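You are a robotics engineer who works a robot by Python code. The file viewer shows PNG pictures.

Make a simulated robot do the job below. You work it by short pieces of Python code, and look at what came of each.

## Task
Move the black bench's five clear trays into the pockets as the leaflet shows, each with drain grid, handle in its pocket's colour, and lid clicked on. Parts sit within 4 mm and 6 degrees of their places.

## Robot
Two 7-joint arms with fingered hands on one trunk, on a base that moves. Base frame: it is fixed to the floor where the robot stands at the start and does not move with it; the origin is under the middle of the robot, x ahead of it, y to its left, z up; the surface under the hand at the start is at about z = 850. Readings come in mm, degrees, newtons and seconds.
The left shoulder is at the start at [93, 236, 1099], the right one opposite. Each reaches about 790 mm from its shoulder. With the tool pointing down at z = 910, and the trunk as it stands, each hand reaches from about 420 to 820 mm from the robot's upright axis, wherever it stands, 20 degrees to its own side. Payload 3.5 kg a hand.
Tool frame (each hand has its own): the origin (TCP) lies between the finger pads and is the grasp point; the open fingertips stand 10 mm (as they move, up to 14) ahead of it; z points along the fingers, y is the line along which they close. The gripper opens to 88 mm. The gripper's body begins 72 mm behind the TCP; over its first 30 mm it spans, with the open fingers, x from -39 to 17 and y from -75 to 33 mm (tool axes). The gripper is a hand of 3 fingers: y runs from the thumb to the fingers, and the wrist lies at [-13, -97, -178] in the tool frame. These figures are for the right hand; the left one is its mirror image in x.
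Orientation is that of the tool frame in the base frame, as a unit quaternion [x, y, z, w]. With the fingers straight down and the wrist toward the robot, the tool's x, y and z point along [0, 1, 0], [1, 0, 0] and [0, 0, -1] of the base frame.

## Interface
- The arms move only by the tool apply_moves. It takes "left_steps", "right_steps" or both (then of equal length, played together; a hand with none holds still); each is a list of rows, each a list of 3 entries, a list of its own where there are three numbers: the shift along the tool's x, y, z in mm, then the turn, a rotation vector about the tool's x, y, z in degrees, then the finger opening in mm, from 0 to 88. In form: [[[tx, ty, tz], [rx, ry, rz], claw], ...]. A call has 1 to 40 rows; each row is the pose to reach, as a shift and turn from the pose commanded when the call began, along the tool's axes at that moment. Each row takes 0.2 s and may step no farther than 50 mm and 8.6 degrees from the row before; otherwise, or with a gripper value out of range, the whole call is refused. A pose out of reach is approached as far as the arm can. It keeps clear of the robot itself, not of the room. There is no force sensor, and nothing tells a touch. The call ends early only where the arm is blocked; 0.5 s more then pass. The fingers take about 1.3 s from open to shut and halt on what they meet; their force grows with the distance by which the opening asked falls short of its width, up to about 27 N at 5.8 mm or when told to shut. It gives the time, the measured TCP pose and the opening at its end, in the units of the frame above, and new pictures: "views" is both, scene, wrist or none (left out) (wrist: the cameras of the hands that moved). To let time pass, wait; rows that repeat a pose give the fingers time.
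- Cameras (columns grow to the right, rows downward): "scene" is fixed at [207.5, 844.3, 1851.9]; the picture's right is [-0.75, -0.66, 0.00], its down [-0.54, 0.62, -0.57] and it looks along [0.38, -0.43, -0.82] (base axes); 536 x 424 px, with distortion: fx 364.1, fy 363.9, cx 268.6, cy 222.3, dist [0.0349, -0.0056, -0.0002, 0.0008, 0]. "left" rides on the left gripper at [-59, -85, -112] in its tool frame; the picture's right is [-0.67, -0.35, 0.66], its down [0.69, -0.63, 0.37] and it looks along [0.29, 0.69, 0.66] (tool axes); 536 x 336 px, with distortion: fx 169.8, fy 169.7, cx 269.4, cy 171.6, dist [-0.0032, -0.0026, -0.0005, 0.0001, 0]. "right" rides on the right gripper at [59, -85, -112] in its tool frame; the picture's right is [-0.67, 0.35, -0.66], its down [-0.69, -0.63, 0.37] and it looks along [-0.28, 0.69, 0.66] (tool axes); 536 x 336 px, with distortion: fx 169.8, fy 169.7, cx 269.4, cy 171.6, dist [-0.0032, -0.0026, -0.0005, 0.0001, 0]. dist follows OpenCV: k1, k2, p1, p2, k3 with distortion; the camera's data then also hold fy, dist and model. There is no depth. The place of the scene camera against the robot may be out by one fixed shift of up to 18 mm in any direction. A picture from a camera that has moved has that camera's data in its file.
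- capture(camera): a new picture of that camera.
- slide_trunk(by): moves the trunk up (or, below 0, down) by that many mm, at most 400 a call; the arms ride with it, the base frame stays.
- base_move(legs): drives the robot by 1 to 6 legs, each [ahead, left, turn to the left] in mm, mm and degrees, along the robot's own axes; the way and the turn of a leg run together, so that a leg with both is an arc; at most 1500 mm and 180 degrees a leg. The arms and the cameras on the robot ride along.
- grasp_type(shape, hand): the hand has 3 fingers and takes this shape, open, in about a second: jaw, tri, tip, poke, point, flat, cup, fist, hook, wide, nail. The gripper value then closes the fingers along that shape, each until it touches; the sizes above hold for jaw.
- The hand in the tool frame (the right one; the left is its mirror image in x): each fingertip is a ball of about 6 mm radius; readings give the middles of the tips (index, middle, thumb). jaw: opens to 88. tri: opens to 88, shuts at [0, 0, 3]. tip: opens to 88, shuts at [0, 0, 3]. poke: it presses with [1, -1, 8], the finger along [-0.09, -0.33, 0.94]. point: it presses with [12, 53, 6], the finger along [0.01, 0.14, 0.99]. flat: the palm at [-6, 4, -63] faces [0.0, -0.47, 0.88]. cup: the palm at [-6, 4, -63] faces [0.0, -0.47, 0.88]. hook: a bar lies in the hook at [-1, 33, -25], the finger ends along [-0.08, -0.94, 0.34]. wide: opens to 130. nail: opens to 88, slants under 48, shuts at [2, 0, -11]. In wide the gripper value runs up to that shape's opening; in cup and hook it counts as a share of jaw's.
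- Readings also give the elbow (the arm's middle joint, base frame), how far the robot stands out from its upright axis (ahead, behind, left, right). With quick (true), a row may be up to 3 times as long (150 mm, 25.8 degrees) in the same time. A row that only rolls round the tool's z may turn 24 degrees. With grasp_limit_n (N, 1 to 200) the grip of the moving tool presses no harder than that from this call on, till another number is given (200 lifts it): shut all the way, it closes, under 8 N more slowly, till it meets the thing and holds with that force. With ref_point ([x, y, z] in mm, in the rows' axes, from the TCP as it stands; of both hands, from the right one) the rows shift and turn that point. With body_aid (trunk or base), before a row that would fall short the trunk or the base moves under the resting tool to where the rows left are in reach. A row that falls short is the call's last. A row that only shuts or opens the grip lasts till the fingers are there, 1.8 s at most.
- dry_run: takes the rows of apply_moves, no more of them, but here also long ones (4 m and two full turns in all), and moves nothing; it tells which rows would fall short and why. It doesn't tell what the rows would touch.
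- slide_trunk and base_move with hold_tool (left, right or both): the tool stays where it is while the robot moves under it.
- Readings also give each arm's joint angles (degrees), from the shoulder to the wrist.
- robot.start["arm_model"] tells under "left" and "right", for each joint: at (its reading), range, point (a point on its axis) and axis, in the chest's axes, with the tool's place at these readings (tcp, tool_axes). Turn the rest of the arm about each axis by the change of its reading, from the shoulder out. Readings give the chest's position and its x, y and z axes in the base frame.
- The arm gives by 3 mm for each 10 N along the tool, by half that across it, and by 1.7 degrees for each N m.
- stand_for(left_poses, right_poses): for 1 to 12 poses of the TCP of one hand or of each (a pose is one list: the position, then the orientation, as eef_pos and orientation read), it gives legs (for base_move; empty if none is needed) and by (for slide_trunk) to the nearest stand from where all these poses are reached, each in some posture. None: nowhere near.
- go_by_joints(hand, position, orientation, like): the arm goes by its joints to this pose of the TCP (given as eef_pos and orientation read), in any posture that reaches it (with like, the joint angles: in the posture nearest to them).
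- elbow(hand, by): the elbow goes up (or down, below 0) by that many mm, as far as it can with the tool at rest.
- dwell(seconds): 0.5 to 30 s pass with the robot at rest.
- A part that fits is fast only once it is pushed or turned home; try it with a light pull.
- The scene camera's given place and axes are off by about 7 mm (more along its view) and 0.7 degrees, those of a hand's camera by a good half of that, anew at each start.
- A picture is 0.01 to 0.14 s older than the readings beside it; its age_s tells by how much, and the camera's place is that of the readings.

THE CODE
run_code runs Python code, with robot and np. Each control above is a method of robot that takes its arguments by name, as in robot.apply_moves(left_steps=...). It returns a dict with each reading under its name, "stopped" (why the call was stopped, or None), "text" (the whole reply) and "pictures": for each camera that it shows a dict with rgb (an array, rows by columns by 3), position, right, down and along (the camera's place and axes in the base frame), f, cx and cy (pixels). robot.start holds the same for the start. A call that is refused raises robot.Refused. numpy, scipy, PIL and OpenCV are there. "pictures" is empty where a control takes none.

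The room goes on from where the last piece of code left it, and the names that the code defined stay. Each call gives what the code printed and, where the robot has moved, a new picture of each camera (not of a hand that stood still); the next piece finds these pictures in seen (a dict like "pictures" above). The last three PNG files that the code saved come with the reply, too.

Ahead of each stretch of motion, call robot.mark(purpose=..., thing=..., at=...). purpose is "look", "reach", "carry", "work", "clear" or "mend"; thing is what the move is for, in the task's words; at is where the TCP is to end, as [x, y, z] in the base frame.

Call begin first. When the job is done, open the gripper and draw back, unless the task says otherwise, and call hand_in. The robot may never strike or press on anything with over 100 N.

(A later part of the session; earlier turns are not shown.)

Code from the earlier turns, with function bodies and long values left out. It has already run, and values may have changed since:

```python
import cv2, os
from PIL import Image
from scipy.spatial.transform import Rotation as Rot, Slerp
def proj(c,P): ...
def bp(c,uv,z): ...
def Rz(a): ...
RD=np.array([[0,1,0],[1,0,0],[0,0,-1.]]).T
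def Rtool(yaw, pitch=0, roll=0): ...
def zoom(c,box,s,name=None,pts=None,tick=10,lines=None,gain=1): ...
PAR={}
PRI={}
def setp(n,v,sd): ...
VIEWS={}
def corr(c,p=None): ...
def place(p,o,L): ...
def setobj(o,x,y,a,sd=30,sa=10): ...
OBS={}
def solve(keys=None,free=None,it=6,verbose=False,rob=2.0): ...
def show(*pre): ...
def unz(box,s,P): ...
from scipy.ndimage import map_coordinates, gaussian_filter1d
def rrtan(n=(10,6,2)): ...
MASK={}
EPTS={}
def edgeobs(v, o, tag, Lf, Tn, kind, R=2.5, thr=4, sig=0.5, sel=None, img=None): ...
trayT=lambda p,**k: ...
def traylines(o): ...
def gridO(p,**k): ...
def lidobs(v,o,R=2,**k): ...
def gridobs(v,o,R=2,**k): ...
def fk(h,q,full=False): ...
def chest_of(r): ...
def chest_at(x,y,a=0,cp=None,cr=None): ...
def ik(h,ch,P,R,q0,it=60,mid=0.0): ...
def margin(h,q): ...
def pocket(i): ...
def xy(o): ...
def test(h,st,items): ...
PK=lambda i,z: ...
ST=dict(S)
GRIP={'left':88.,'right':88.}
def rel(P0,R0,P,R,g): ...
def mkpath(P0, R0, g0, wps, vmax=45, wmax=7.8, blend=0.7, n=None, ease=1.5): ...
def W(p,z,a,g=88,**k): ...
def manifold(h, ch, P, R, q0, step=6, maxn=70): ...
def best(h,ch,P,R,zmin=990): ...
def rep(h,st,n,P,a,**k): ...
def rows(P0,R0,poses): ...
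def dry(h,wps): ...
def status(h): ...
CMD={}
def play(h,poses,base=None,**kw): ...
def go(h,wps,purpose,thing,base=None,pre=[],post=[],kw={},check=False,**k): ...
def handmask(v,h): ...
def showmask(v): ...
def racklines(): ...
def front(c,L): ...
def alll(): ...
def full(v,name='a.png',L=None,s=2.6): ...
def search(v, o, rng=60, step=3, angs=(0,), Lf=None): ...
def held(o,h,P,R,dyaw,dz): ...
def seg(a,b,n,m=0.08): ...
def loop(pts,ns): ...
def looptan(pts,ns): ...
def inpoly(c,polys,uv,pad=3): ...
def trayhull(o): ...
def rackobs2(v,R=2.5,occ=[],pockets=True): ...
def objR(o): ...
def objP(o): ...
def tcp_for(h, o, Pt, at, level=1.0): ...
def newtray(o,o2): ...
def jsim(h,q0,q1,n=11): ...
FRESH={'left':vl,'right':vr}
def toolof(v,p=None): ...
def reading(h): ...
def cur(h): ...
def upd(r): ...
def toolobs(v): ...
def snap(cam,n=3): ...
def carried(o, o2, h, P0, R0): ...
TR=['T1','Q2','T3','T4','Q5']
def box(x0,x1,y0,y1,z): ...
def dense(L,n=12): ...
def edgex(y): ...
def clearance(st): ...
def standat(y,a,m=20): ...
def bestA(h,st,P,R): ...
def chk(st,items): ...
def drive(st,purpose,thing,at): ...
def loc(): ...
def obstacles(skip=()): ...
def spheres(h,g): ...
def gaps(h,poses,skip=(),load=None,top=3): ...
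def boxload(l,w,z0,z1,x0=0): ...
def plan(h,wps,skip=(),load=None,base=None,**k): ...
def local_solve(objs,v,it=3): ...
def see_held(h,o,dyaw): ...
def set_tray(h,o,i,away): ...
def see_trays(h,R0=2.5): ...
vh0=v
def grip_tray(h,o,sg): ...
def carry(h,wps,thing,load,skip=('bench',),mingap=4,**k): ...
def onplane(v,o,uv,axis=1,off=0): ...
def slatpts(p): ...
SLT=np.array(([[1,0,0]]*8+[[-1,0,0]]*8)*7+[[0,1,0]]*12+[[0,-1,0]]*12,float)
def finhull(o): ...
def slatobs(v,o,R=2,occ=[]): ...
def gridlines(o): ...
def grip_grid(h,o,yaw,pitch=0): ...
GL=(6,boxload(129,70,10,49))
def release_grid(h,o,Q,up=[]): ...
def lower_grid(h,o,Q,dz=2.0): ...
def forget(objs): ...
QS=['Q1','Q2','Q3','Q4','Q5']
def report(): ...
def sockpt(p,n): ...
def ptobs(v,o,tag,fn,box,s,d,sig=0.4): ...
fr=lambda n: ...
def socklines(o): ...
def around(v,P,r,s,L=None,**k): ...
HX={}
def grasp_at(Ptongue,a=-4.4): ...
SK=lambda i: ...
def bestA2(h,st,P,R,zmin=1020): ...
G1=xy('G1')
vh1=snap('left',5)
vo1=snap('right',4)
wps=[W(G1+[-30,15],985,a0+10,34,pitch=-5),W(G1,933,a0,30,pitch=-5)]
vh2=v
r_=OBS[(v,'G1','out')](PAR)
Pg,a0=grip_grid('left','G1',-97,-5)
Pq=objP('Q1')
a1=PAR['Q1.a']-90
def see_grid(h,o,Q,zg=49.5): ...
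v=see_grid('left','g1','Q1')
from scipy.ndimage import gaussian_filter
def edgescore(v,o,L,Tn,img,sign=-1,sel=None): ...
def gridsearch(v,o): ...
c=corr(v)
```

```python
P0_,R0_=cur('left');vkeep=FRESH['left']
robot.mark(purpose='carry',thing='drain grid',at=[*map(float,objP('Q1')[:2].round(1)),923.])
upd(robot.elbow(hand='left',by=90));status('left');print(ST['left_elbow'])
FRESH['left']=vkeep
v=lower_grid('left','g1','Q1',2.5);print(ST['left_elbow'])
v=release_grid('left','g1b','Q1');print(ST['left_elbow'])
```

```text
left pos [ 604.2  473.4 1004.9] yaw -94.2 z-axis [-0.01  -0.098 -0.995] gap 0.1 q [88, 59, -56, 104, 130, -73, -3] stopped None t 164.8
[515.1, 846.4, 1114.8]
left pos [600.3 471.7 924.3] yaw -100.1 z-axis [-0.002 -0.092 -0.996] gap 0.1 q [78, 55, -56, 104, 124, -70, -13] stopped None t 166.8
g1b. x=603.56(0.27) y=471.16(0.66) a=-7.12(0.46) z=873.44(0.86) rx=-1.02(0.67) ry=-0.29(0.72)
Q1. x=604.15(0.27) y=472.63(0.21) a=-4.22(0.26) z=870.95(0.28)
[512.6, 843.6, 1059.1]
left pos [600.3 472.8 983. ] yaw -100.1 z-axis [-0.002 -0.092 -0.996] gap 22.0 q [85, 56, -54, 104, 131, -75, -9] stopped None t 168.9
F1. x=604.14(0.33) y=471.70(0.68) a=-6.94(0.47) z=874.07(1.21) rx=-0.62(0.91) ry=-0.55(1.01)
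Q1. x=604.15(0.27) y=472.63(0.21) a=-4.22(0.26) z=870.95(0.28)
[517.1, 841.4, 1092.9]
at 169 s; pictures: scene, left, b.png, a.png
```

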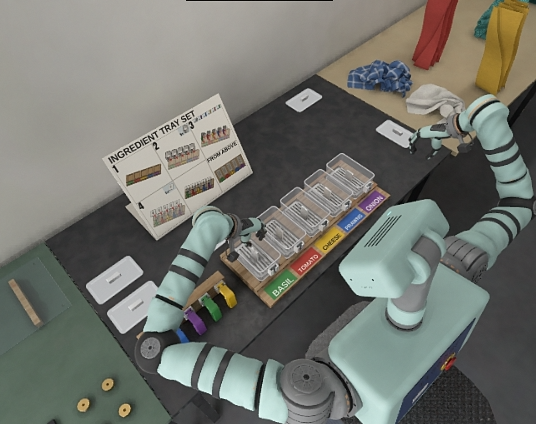

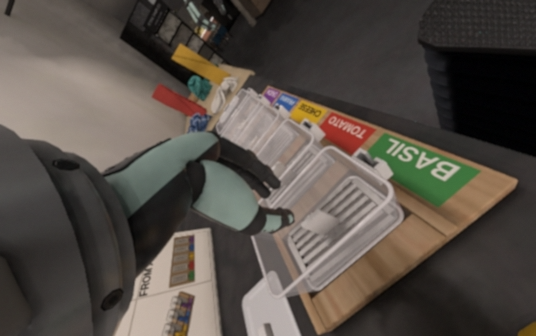

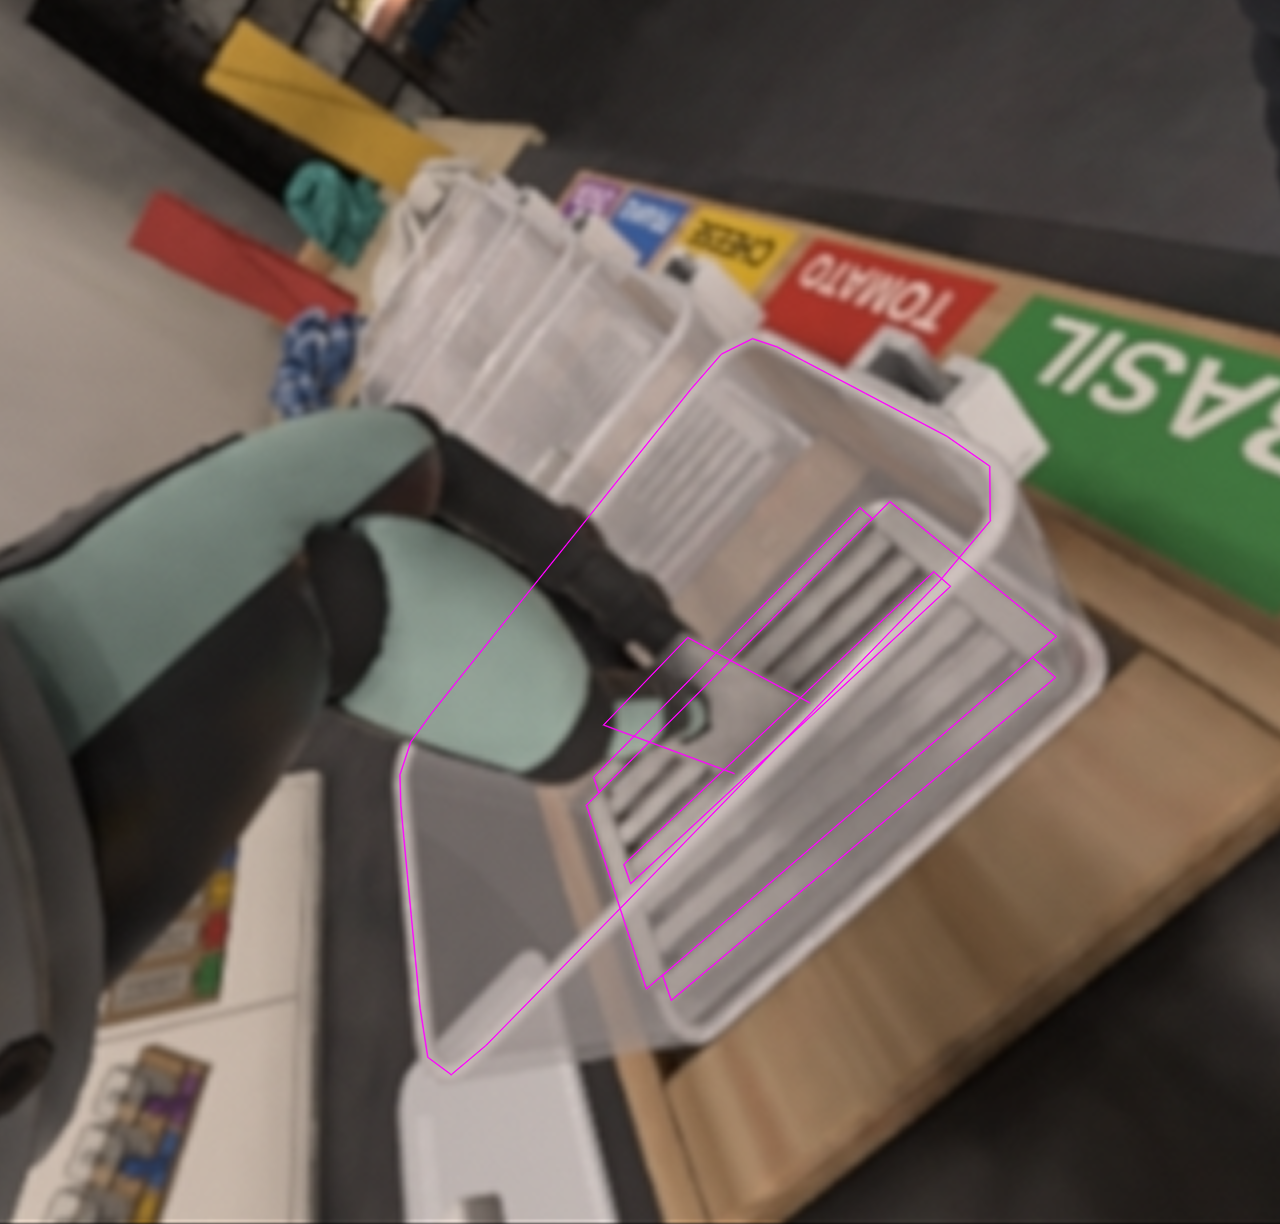

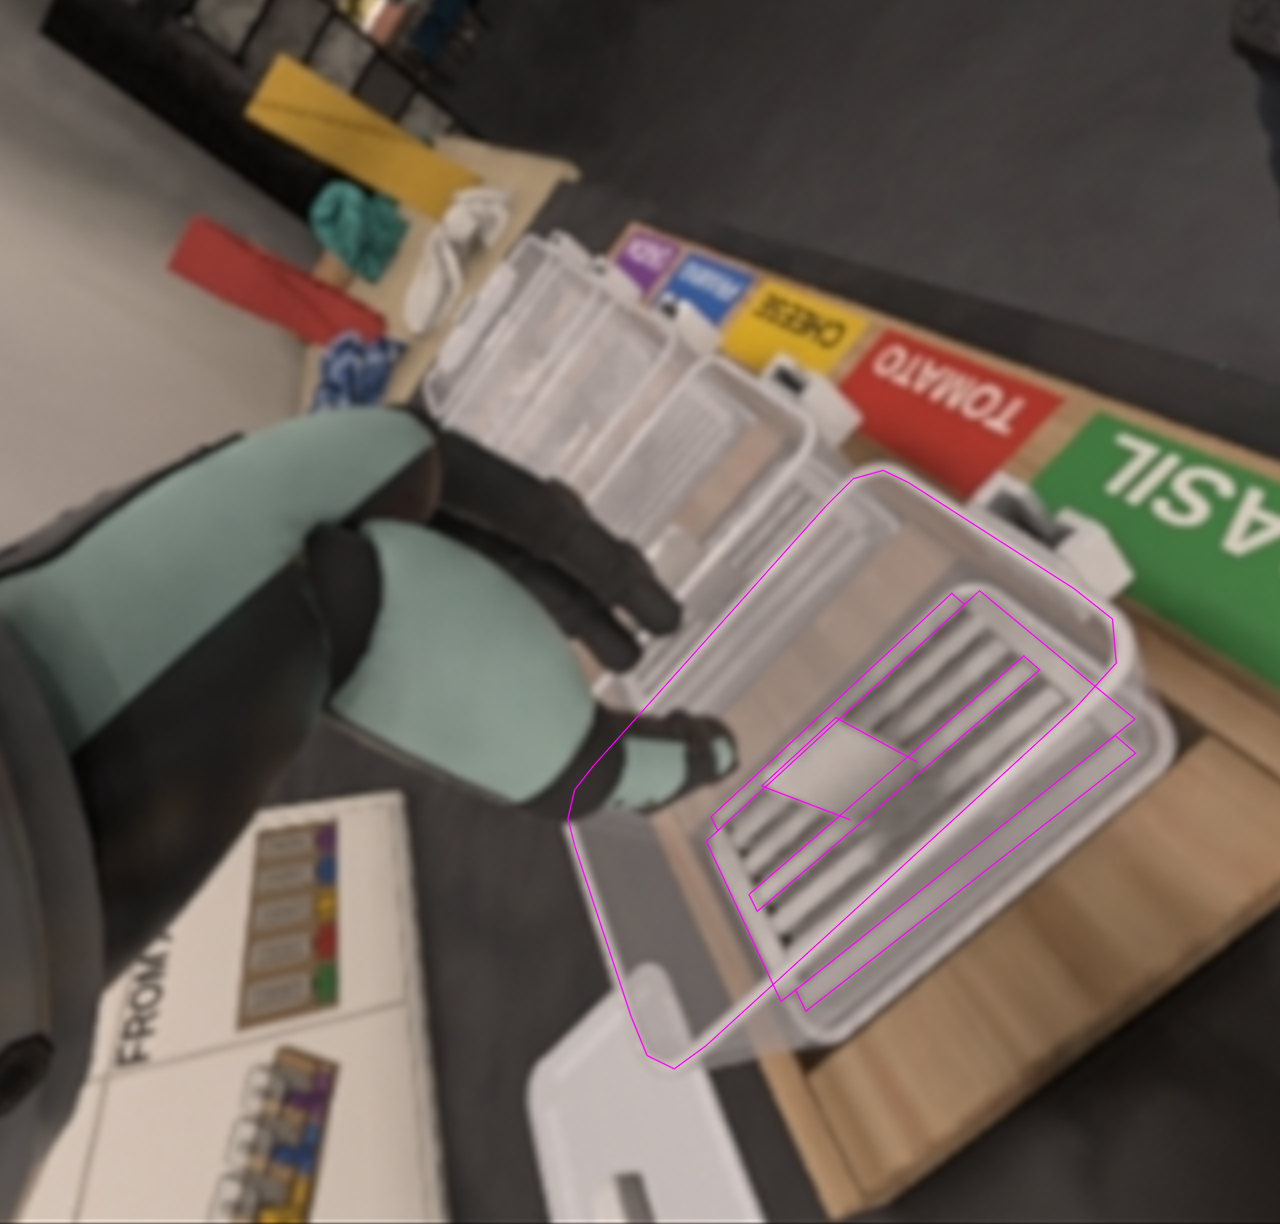

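```python
vo2=snap('right',3)
FV={'F4':['r35','r37','r38','r40','r41','r42',vo1],'F5':['r38',vo1],'F3':['r44','r45','r46',vo1],'F2':[vo1,'l52','l54'],'F1':[]}
for g,vs_ in FV.items():
    for R_ in (2,1.5):
        for v_ in vs_: slatobs(v_,g,R_)
        solve(keys=[k for k in OBS if k[1]==g],free=lambda n:n.split('.')[0]==g,it=3)
    show(g+'.');Q='Q'+g[1];print('   rel',(Rz(-PAR[Q+'.a'])@(objP(g)-objP(Q))).round(1),round(PAR[g+'.a']-PAR[Q+'.a'],1))
c=corr('r38');zoom(c,(0,170,300,336),4.5,'a.png',lines=[l for l in gridlines('F4')+gridlines('F5')+traylines('Q4')[:1]],tick=0);
c=corr('r42');zoom(c,(0,200,300,336),4.5,'b.png',lines=[l for l in gridlines('F4')+traylines('Q4')[:1]],tick=0);
```

```text
F4. x=579.29(0.08) y=142.56(0.08) a=-6.57(0.09) z=875.10(0.17) rx=-0.29(0.33) ry=0.44(0.21)
   rel [ 0.1 -0.3  3.9] -2.3
F5. x=569.61(0.16) y=32.99(0.16) a=-6.49(0.16) z=875.12(0.31) rx=-0.46(0.66) ry=0.48(0.34)
   rel [ 1.  -0.9  4. ] -1.7
F3. x=588.04(0.09) y=254.61(0.09) a=-6.33(0.10) z=875.33(0.20) rx=-0.44(0.44) ry=0.44(0.25)
   rel [0.2 0.1 4.4] -2.5
F2. x=596.50(0.20) y=365.26(0.14) a=-6.34(0.17) z=875.56(0.16) rx=-0.16(0.38) ry=0.42(0.23)
   rel [0.6 0.5 4.7] -1.4
F1. x=604.14(0.31) y=471.70(0.66) a=-6.94(0.47) z=874.07(1.19) rx=-0.62(0.91) ry=-0.55(1.01)
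   rel [ 0.1 -0.9  3.1] -2.7
at 169 s; pictures: a.png, b.png
```

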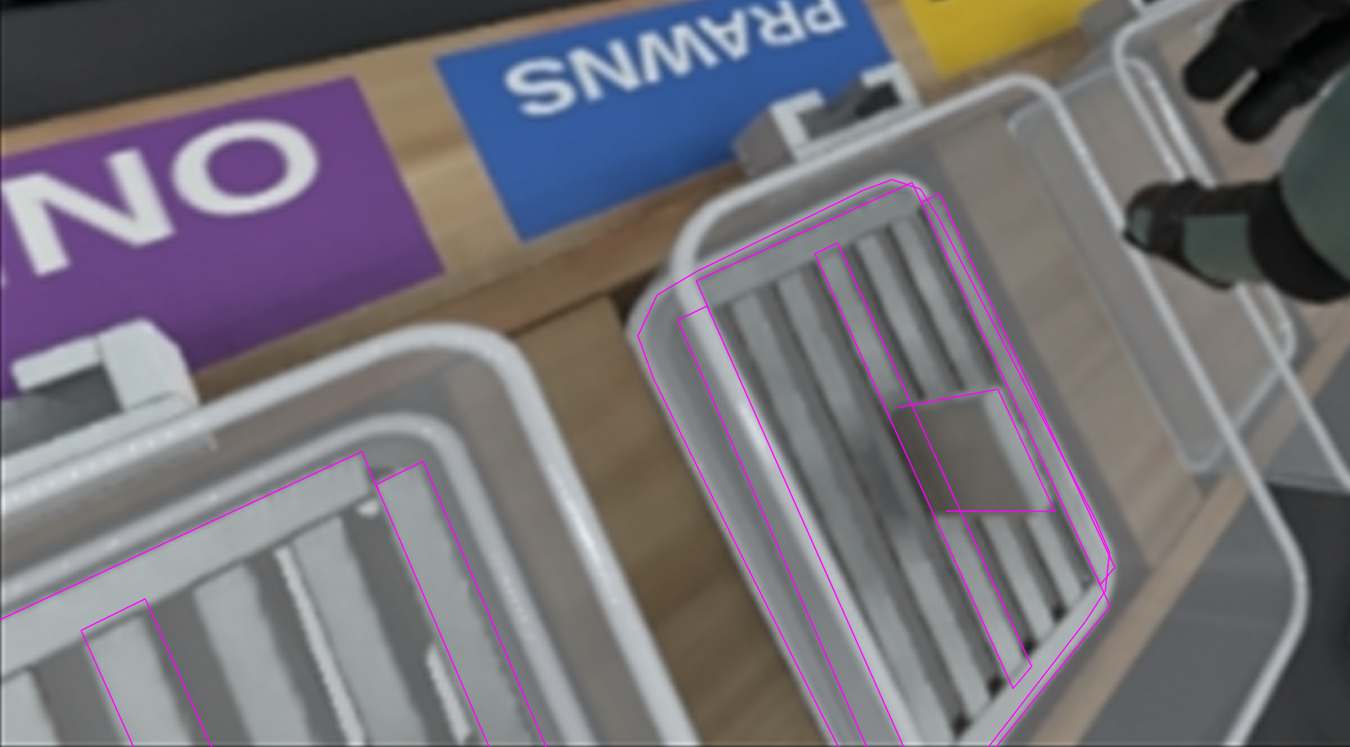

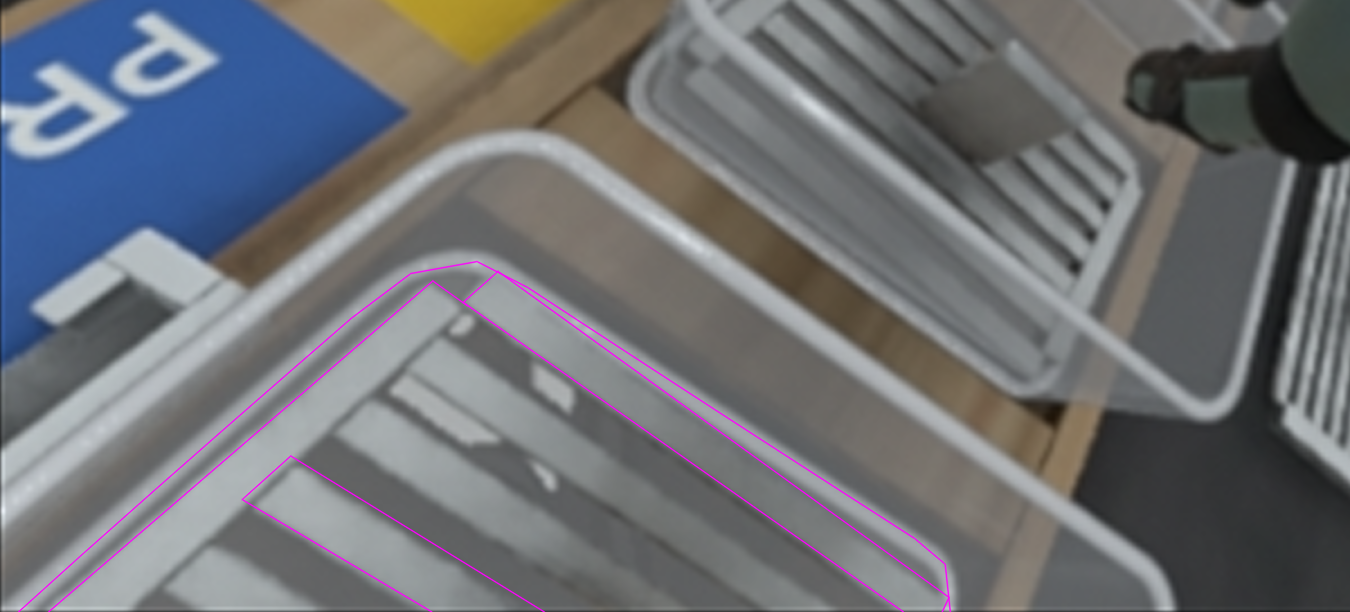

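```python
COL=['red','blue','purple','green','yellow'];HN={c_:'H'+c_ for c_ in COL}
for n,v_,s_ in [('tt',4.4,1),('tw',20,1.5),('th',26,0.5),('nw',8,1),('nz',0,1),('x0',8,2),('x1',52,5),('bw',23,2),('zt',0,3),('ah',20,4),('lt',20,4),('lh',58,6),('lean',8,6),('r',4,1.5),('ph',28,4),('pt',8,3)]: setp('N.'+n,v_,s_)
SPH=np.array([[x,y,z] for x in (-1,0,1) for y in (-1,0,1) for z in (-1,0,1) if (x,y,z)!=(0,0,0)],float);SPH/=np.linalg.norm(SPH,axis=1,keepdims=True)
ga=np.arange(60)+.5;ph=np.arccos(1-2*ga/60);SPH=np.vstack([SPH,np.c_[np.cos(2.39996*ga)*np.sin(ph),np.sin(2.39996*ga)*np.sin(ph),np.cos(ph)]])
def rbox(x0,x1,w,z0,z1,r,shear=0):
    C=np.array([[x-(shear if z==z0+r else 0),y,z] for x in (x0+r,x1-r) for y in (-w/2+r,w/2-r) for z in (z0+r,z1-r)])
    return (C[:,None]+r*SPH[None]).reshape(-1,3)
def hparts(p):
    g=lambda n:p['N.'+n]
    return [rbox(-g('tt')/2,g('tt')/2,g('tw'),-g('th'),0,0.6),rbox(-g('x0')-2,0,g('nw'),-g('th')+4,g('nz'),0.6),
            rbox(-g('x1'),-g('x0'),g('bw'),g('zt')-g('ah'),g('zt'),g('r')),rbox(-g('x1'),-g('x1')+g('lt'),g('bw'),g('zt')-g('lh'),g('zt'),g('r'),g('lean'))]
for c_ in COL: setobj(HN[c_],HX[c_][0],HX[c_][1],-4.4,5,2);setp(HN[c_]+'.z',916,3)
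def hlines3(c,o):
    out=[]
    for P in hparts(PAR):
        Pw=place(PAR,o,P);i=cv2.convexHull(np.float32(proj(c,Pw)),returnPoints=False).ravel();out.append(Pw[np.r_[i,i[0]]])
    return out
def hview(v,os_,box,s):
    c=corr(v);return zoom(c,box,s,lines=sum([hlines3(c,o) for o in os_],[]),tick=0,gain=1.2)
print(bp(corr(vh0),unz((370,220),9,[(232,203),(275,190),(285,385),(335,388),(358,182),(415,393),(840,222),(905,410)]),916).round(1))
a=hview(vh1,HN.values(),(270,135,400,336),5);b=hview(vh0,['Hyellow','Hgreen'],(380,225,510,336),5);d=hview(vh2,['Hyellow','Hgreen'],(380,0,510,90),5)
Image.fromarray(np.hstack([a,np.vstack([b,d])])).save('a.png')
a=hview('s0',HN.values(),(140,270,245,372),7);b=hview('l0',HN.values(),(150,260,240,336),8)
Image.fromarray(np.hstack([a[:608],b])).save('b.png')
```

```text
[[607.2 603.6 916. ]
 [602.2 602.7 916. ]
 [608.8 624.2 916. ]
 [603.9 624.8 916. ]
 [593.6 602.9 916. ]
 [596.4 625.7 916. ]
 [554.2 612.2 916. ]
 [556.9 629.7 916. ]]
at 169 s; pictures: a.png, b.png
```

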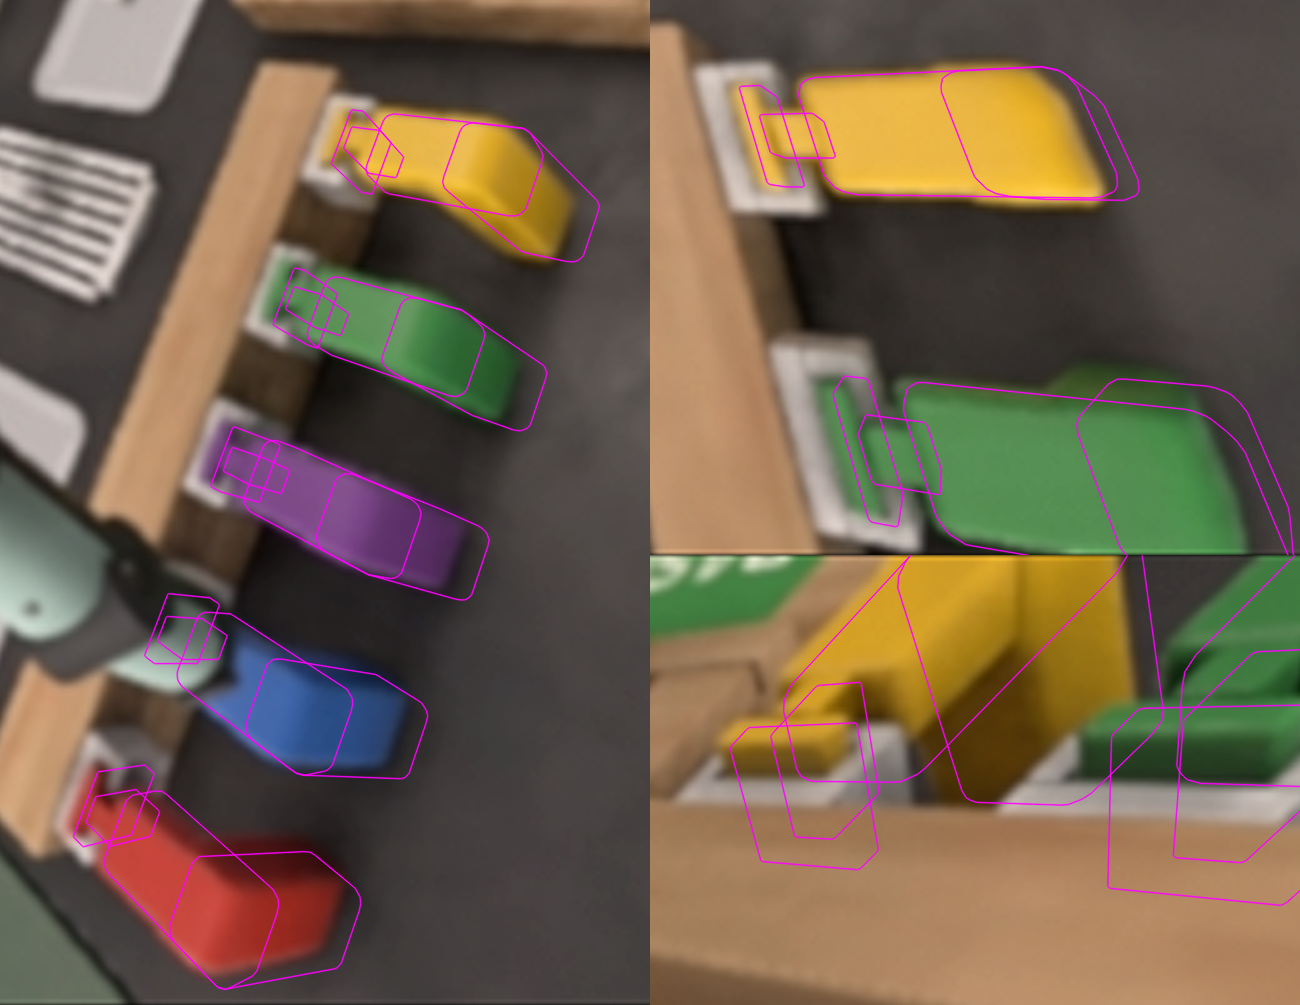

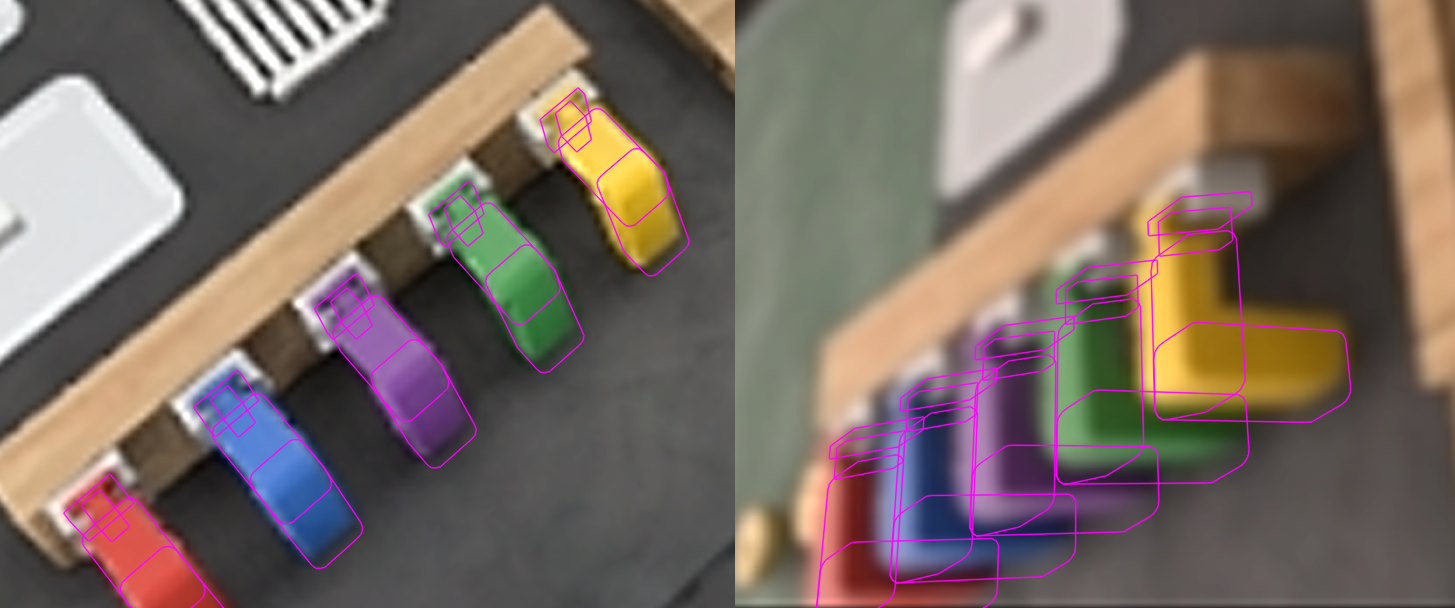

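```python
def chroma(v,col):
    r,g,b=[VIEWS[v]['rgb'][...,i].astype(float) for i in range(3)]
    return {'yellow':g-b,'red':r-2*g+b,'green':1.6*(g-(r+b)/2),'blue':1.5*(b-g),'purple':1.6*((r+b)/2-g)}[col]
def silobs(v,o,col,R=2.5,occ=[],seated=True,step=2.5,thr=5,sig=0.5,parts=(0,1,2,3),zcut=None):
    c=corr(v);PP=hparts(PAR);UV=[proj(c,place(PAR,o,P)) for P in PP];HU=[cv2.convexHull(np.float32(u),returnPoints=False,clockwise=True).ravel() for u in UV]
    off=np.cumsum([0]+[len(P) for P in PP]);I=[];J=[];Tt=[];allP=np.vstack(PP)
    for k in parts:
        h=HU[k];u=UV[k];acc=step/2
        for a,b in zip(h,np.roll(h,-1)):
            l=np.linalg.norm(u[b]-u[a])
            while acc<l:
                t=acc/l;q=u[a]*(1-t)+u[b]*t;acc+=step
                if any(cv2.pointPolygonTest(np.float32(UV[m][HU[m]]),(float(q[0]),float(q[1])),True)>-1.0 for m in range(len(PP)) if m!=k): continue
                z=PP[k][a][2]*(1-t)+PP[k][b][2]*t
                if seated and k<2 and z<-2.5: continue
                if zcut is not None and k<2 and z<zcut: continue
                I.append(off[k]+a);J.append(off[k]+b);Tt.append(t)
            acc-=l
    if not I: return
    I=np.array(I);J=np.array(J);Tt=np.array(Tt)[:,None]
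    def Lf(p): A=np.vstack(hparts(p));return A[I]*(1-Tt)+A[J]*Tt
    Tn=allP[J]-allP[I];Tn/=np.linalg.norm(Tn,axis=1,keepdims=True)
    return edgeobs(v,o,'sil',Lf,Tn,'down',R,thr=thr,sig=sig,sel=~inpoly(c,occ,proj(c,place(PAR,o,Lf(PAR))),1),img=chroma(v,col))
def hhull(o): return [place(PAR,o,P) for P in hparts(PAR)[2:]]
for c_ in COL: PAR[HN[c_]+'.x']+=2.5;PAR[HN[c_]+'.z']=918;PRI[HN[c_]+'.z']=(918,3)
PAR['N.x1']=50;PAR['N.ah']=16;PAR['N.lh']=58;PAR['N.lt']=21;PAR['N.r']=3
HV=[(vh1,c_,[]) for c_ in COL]+[('s0',c_,[]) for c_ in COL]+[(vh0,'yellow',[]),(vh0,'green',[]),(vh2,'yellow',['h']),(vh2,'green',['h']),('l0','yellow',[]),('l0','green',['yellow']),('r46','yellow',['Q1']),('r44','yellow',['Q1']),('l48','yellow',[])]
HOLD=np.array([[x,y,z] for x in (618,648) for y in (583,855) for z in (853,914)],float)
HO=list(HN.values())
for R_ in (4,3,2.5,2,1.5):
    for v_,c_,oc in HV:
        occ=sum([[HOLD] if q=='h' else [trayhull(q)] if q=='Q1' else hhull(HN[q]) for q in oc],[])
        silobs(v_,HN[c_],c_,R_ if v_!='s0' else min(R_,2),occ)
    solve(keys=[k for k in OBS if k[1] in HO],free=lambda n:n.split('.')[0] in HO+['N'],it=3)
show('N.',*[o+'.' for o in HO])
a=hview(vh1,HO,(270,135,400,336),5);b=hview(vh0,['Hyellow','Hgreen'],(380,225,510,336),5);d=hview(vh2,['Hyellow','Hgreen'],(380,0,510,90),5)
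Image.fromarray(np.hstack([a,np.vstack([b,d])])).save('a.png')
a=hview('r46',HO[3:],(230,85,300,161),8);b=hview('l0',HO[3:],(150,260,240,336),8)
Image.fromarray(np.hstack([a[:608],b])).save('b.png')
```

```text
N. tt=3.29(0.34) tw=19.02(0.30) th=26.00(0.50) nw=7.56(0.45) nz=0.12(0.56) x0=10.32(0.21) x1=49.25(0.34) bw=23.22(0.15) zt=-0.33(0.31) ah=14.70(0.44) lt=19.22(0.26) lh=59.40(0.49) lean=6.51(0.31) r=3.45(0.27) ph=28.00(-1.00) pt=8.00(-1.00)
Hred. x=623.42(0.35) y=833.77(0.48) a=-3.86(0.61) z=919.85(0.71)
Hblue. x=618.90(0.45) y=778.35(0.60) a=-4.59(0.86) z=919.75(1.37)
Hpurple. x=614.79(0.54) y=723.60(0.34) a=-5.07(0.54) z=920.92(1.26)
Hgreen. x=610.12(0.16) y=668.78(0.12) a=-4.15(0.25) z=919.88(0.28)
Hyellow. x=605.98(0.16) y=613.23(0.17) a=-5.38(0.29) z=919.23(0.27)
at 169 s; pictures: a.png, b.png
```

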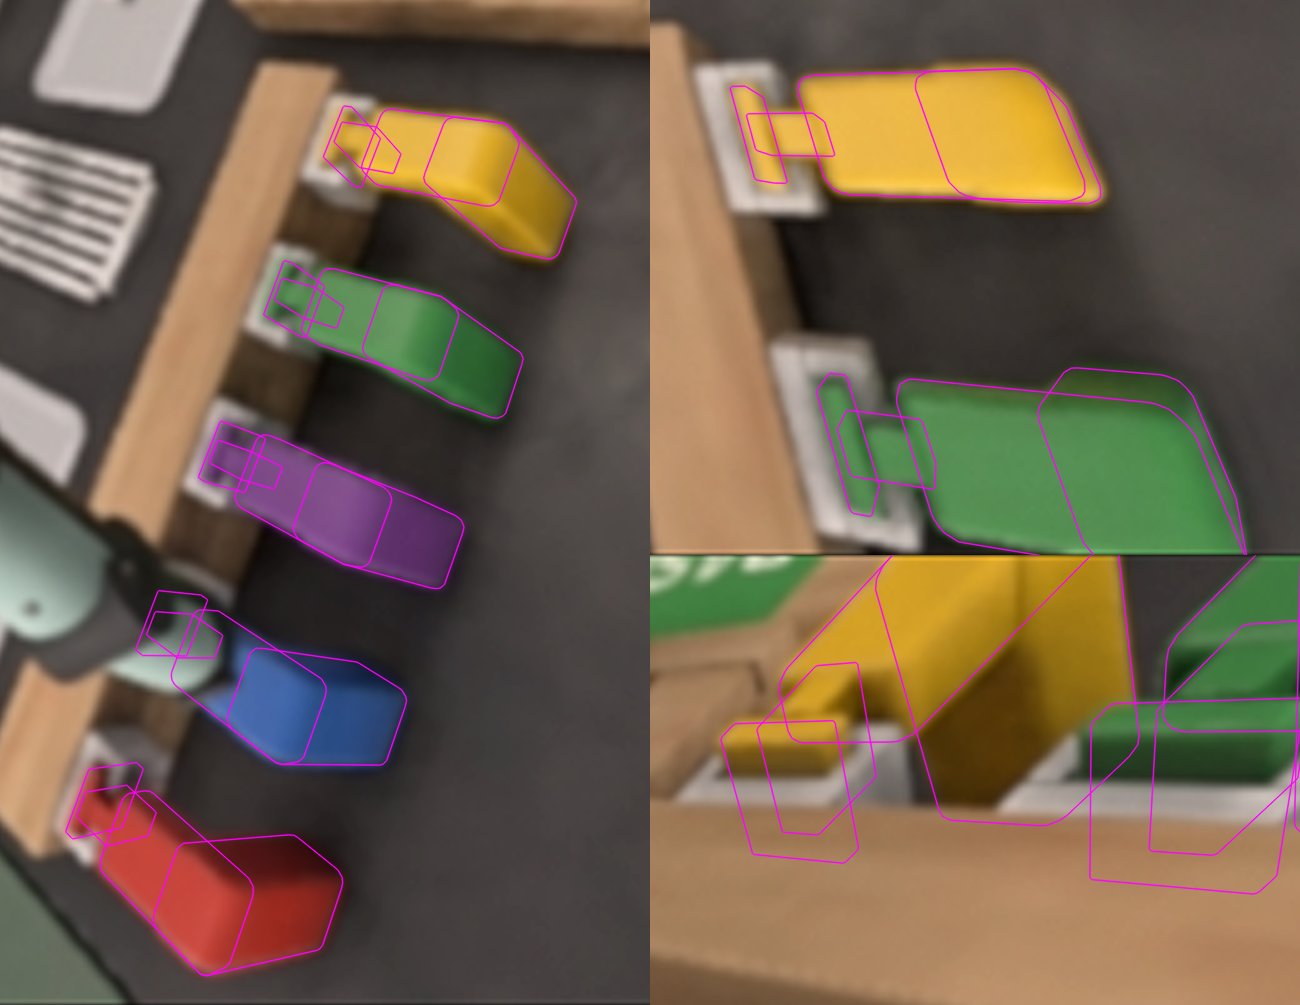

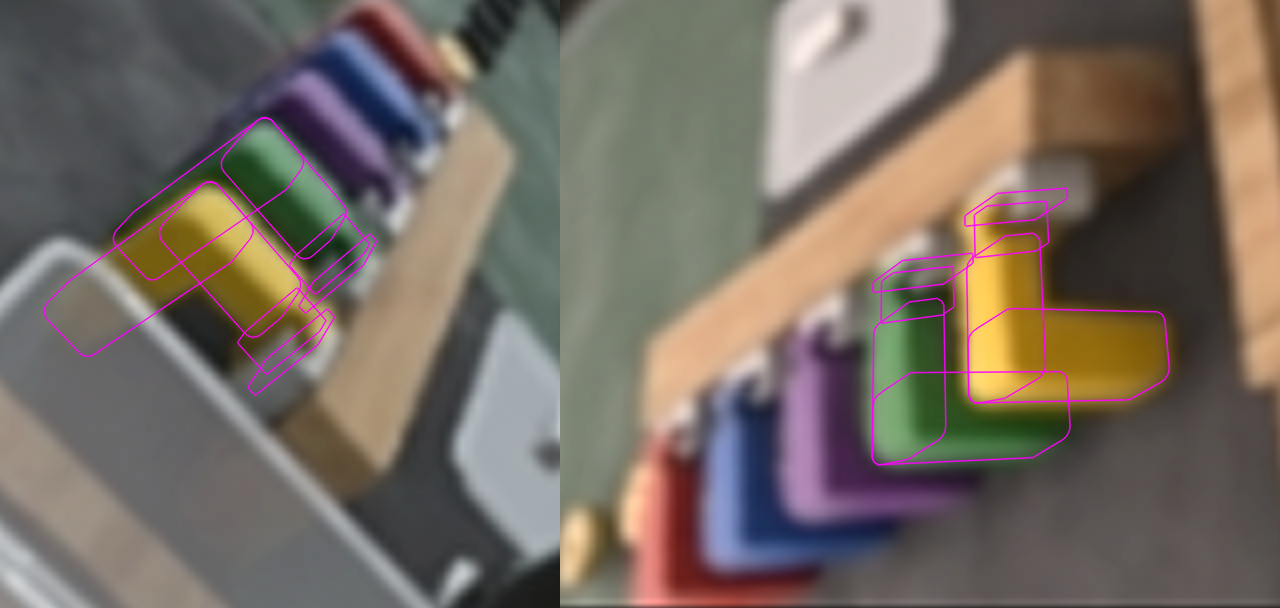

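```python
HG=np.array([-24,0,-8.]);YH=PAR['rack.a']-90
def hgrasp(o): return np.r_[place(PAR,o,HG)[:2],919.8+HG[2]+3]
Pg=hgrasp('Hgreen')
wps=[W(Pg+[0,-60,0],985,YH,36),W(Pg,960,YH,40),W(Pg,940,YH,40)]
plan('left',wps)
go('left',wps,'reach','green handle',check=True);print(ST['left_elbow'])
v=snap('left',4)
def hzoom(v,o,r=60,s=9,L=[],lines=True,P=(-20,0,-15)):
    c=corr(v);return around(v,place(PAR,o,P),r,s,(hlines3(c,o)+L) if lines else None,tick=0,gain=1.2)
Image.fromarray(np.hstack([hzoom(v,'Hgreen',45,8),hzoom(v,'Hgreen',45,8,lines=False)])).save('a.png')
```

```text
7 rows every row is in reach [('holder', (np.float64(12.1), 6, 0)), ('Q1', (np.float64(32.5), 0, 8)), ('F1f', (np.float64(48.3), 0, 0))]
left pos [586.  670.8 939.2] yaw -94.7 z-axis [ 0.002 -0.002 -1.   ] gap 39.2 q [64, 88, -47, 114, 143, -75, -30] stopped None t 170.7
[399.4, 972.3, 1118.9]
at 171 s; pictures: scene, left, a.png
```

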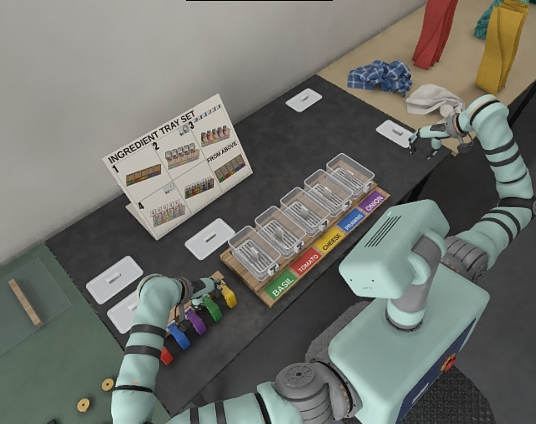

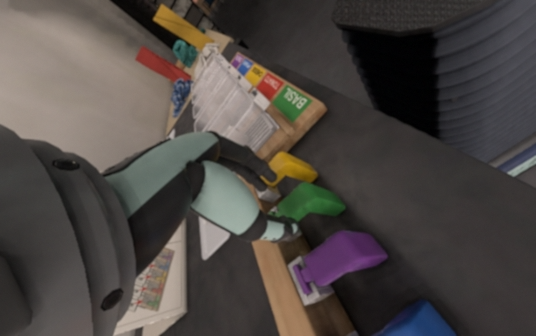

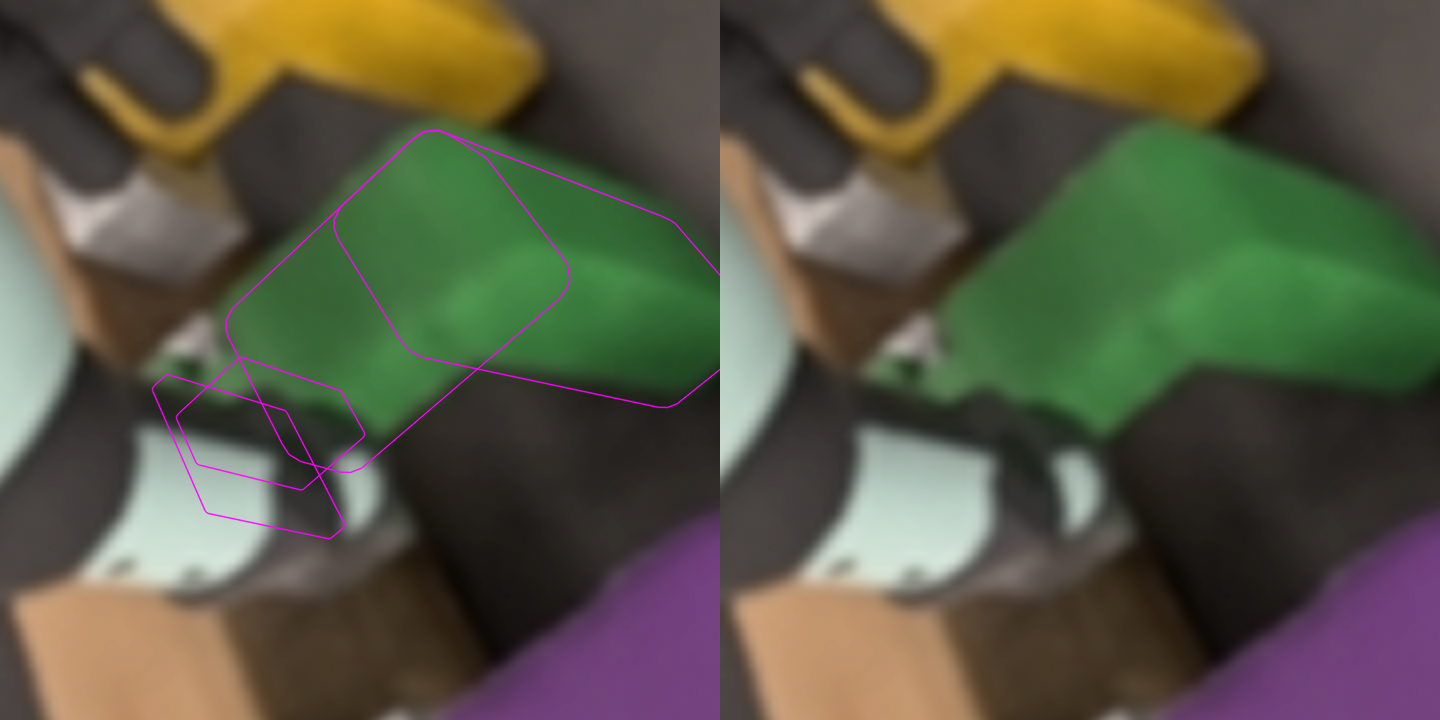

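```python
INH=list(COL)
def see_holder(v,col):
    i=COL.index(col);near=[c_ for c_ in COL[max(0,i-1):i+2] if c_ in INH]
    for R_ in (3,2.5,2):
        rackobs2(v,2.5,[trayhull(t) for t in QS],pockets=False)
        for c_ in near: silobs(v,HN[c_],c_,R_,sum([hhull(HN[q]) for q in COL[:COL.index(c_)] if q in INH and COL.index(q)==COL.index(c_)-1],[]))
        local_solve([HN[c_] for c_ in near],v)
    show(HN[col]+'.',v+'.');r_=OBS[(v,HN[col],'sil')](PAR);print(len(r_),np.median(np.abs(r_)).round(2));assert len(r_)>25 and np.median(np.abs(r_))<1.2
def take_handle(col):
    o=HN[col];Pg=hgrasp(o);Rg=Rtool(YH)
    go('left',[(Pg+[0,0,12],Rg,38),(Pg,Rg,36)],'reach',col+' handle',post=[(Pg,Rg,0)],kw=dict(grasp_limit_n=27),vmax=18)
    tips=np.array(ST['left_fingertips']);print(tips.tolist());assert 27<tips[0,1]-tips[2,1]<42
    return Pg,Rg
see_holder(v,'green')
Pg,Rg=take_handle('green')
vg=snap('left',4);vsg=snap('scene')
Image.fromarray(np.hstack([hzoom(vg,'Hgreen',50,7),hzoom(vg,'Hgreen',50,7,lines=False)])).save('b.png')
go('left',[(Pg+[0,0,38],Rg,0)],'carry','green handle',vmax=10,ease=1,base=CMD['left']);print(ST['left_fingertips']);INH.remove('green')
v=snap('left',5);vs=snap('scene')
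P0_,R0_=toolof(vg);carried('Hgreen','kg','left',P0_,R0_)
Image.fromarray(np.hstack([hzoom(v,'kg',50,7),hzoom(v,'kg',50,7,lines=False)])).save('a.png')
```

```text
Hgreen. x=610.14(0.06) y=668.70(0.11) a=-4.46(0.22) z=919.87(0.12)
l56. t0=-0.34(0.35) r0=0.08(0.05) t1=1.45(0.25) r1=-0.01(0.08) t2=-0.15(0.24) r2=-0.17(0.08)
41 0.56
left pos [587.1 671.  914.5] yaw -94.2 z-axis [ 0.     0.002 -1.   ] gap 19.6 q [61, 87, -48, 114, 140, -72, -31] stopped None t 172.9
[[-5.1, 13.1, 3.4], [8.9, 15.3, 2.8], [0.4, -16.2, 1.4]]
left pos [587.4 669.3 952.1] yaw -94.2 z-axis [ 0.002  0.002 -1.   ] gap 16.3 q [66, 88, -46, 114, 145, -77, -28] stopped None t 174.5
[[-4.2, 13.1, 3.0], [8.6, 15.0, 3.0], [-0.1, -14.9, 2.2]]
at 174 s; pictures: scene, left, b.png, a.png
```

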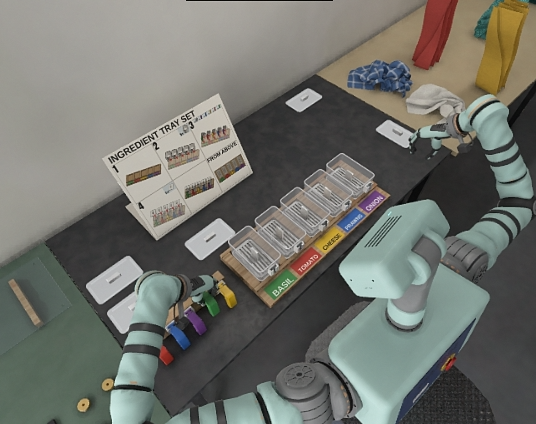

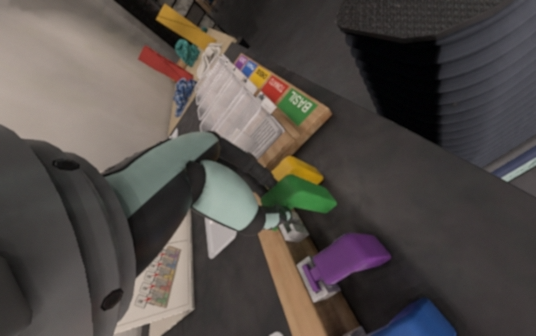

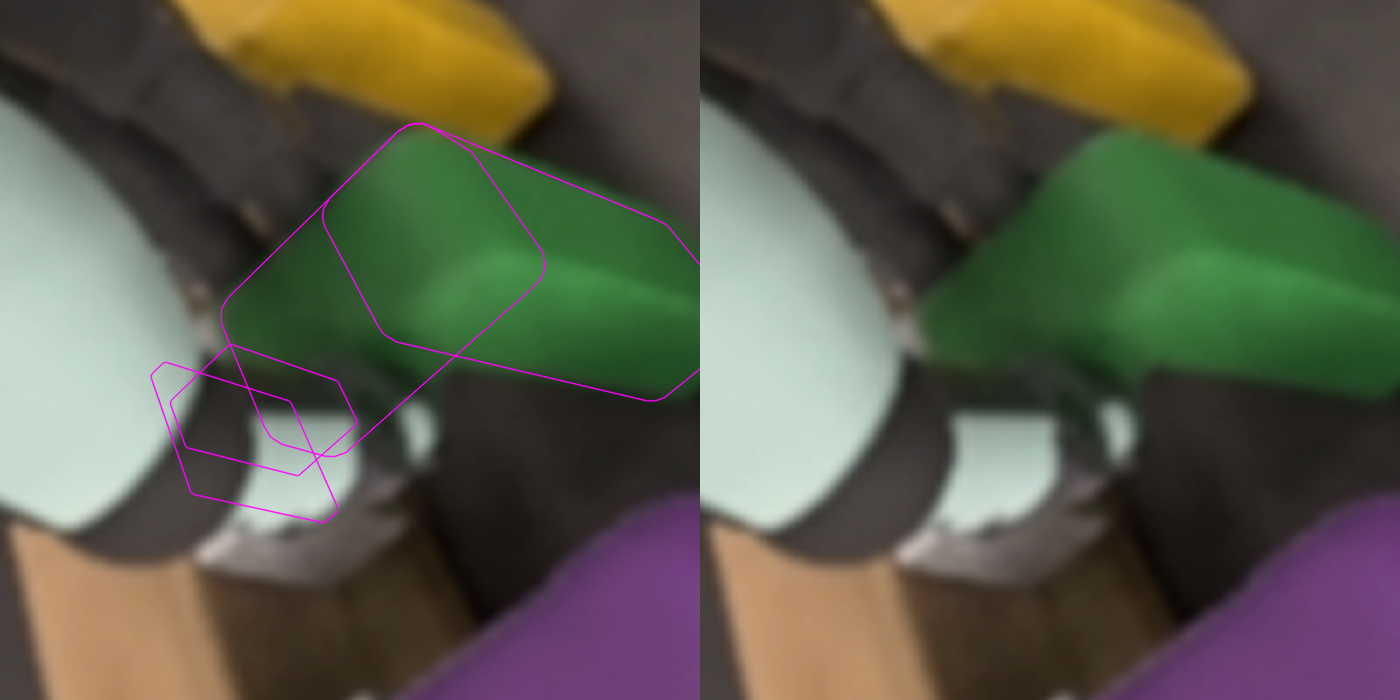

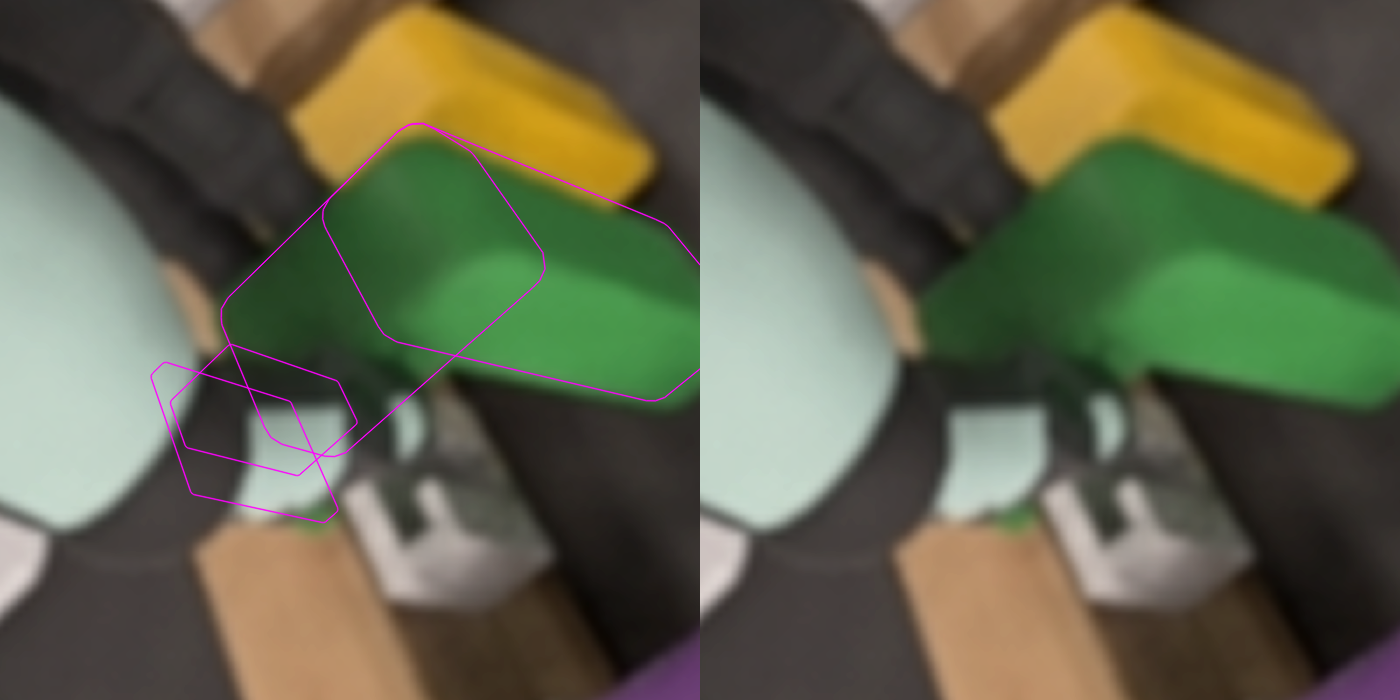

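```python
def thumbmask(v):
    # tight mask of the thumb and fingers while a handle is pinched
    m=np.zeros((336,536),np.uint8)
    cv2.fillPoly(m,[np.int32([(0,120),(215,128),(262,165),(272,180),(268,190),(255,195),(262,205),(276,205),(283,203),(292,210),(295,222),(280,229),(262,232),(240,240),(190,215),(130,300),(0,336)])],1)
    MASK[v]=m>0
print(proj(corr(v),place(PAR,'kg',(-20,0,-15))))
for v_ in (v,vg): thumbmask(v_)
def tighten(o,sx=1.0,sy=0.7,sz=0.7,sa=4,sr=3):
    for k,s_ in dict(x=sx,y=sy,z=sz,a=sa,rx=sr,ry=sr).items(): PRI[o+'.'+k]=(PAR[o+'.'+k],s_)
carried('Hgreen','kg','left',P0_,R0_);tighten('kg',1.5,1.5,1.0)
for R_ in (3,2.5,2):
    rackobs2(v,2.5,[trayhull(t) for t in QS],pockets=False);silobs(v,'Hpurple','purple',R_)
    silobs(v,'kg','green',R_,seated=False,parts=(2,3),step=2)
    local_solve(['kg'],v)
show('kg.',v+'.');print(cur('left')[0])
Image.fromarray(np.hstack([around(v,place(PAR,'kg',(-25,0,-20)),55,7,hlines3(corr(v),'kg'),tick=10,gain=1.2,pts=EPTS[(v,'kg','sil')]),around(vs,place(PAR,'kg',(-25,0,-20)),22,17.5,hlines3(corr(vs),'kg'),tick=0,gain=1.2)])).save('a.png')
vo=snap('right',5)
Image.fromarray(around(vo,place(PAR,'kg',(-25,0,-20)),40,10,None,tick=0,gain=1.2)).save('b.png')
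```

```text
[280.40271249 205.08800623]
kg. x=612.62(0.40) y=667.75(0.74) a=-5.52(0.82) z=957.83(0.68) rx=2.54(0.61) ry=1.41(0.49)
l59. t0=0.14(0.32) r0=0.07(0.05) t1=0.27(0.31) r1=-0.05(0.08) t2=-0.17(0.23) r2=-0.14(0.08)
[587.160831   670.34177949 953.46146342]
at 174 s; pictures: a.png, b.png
```

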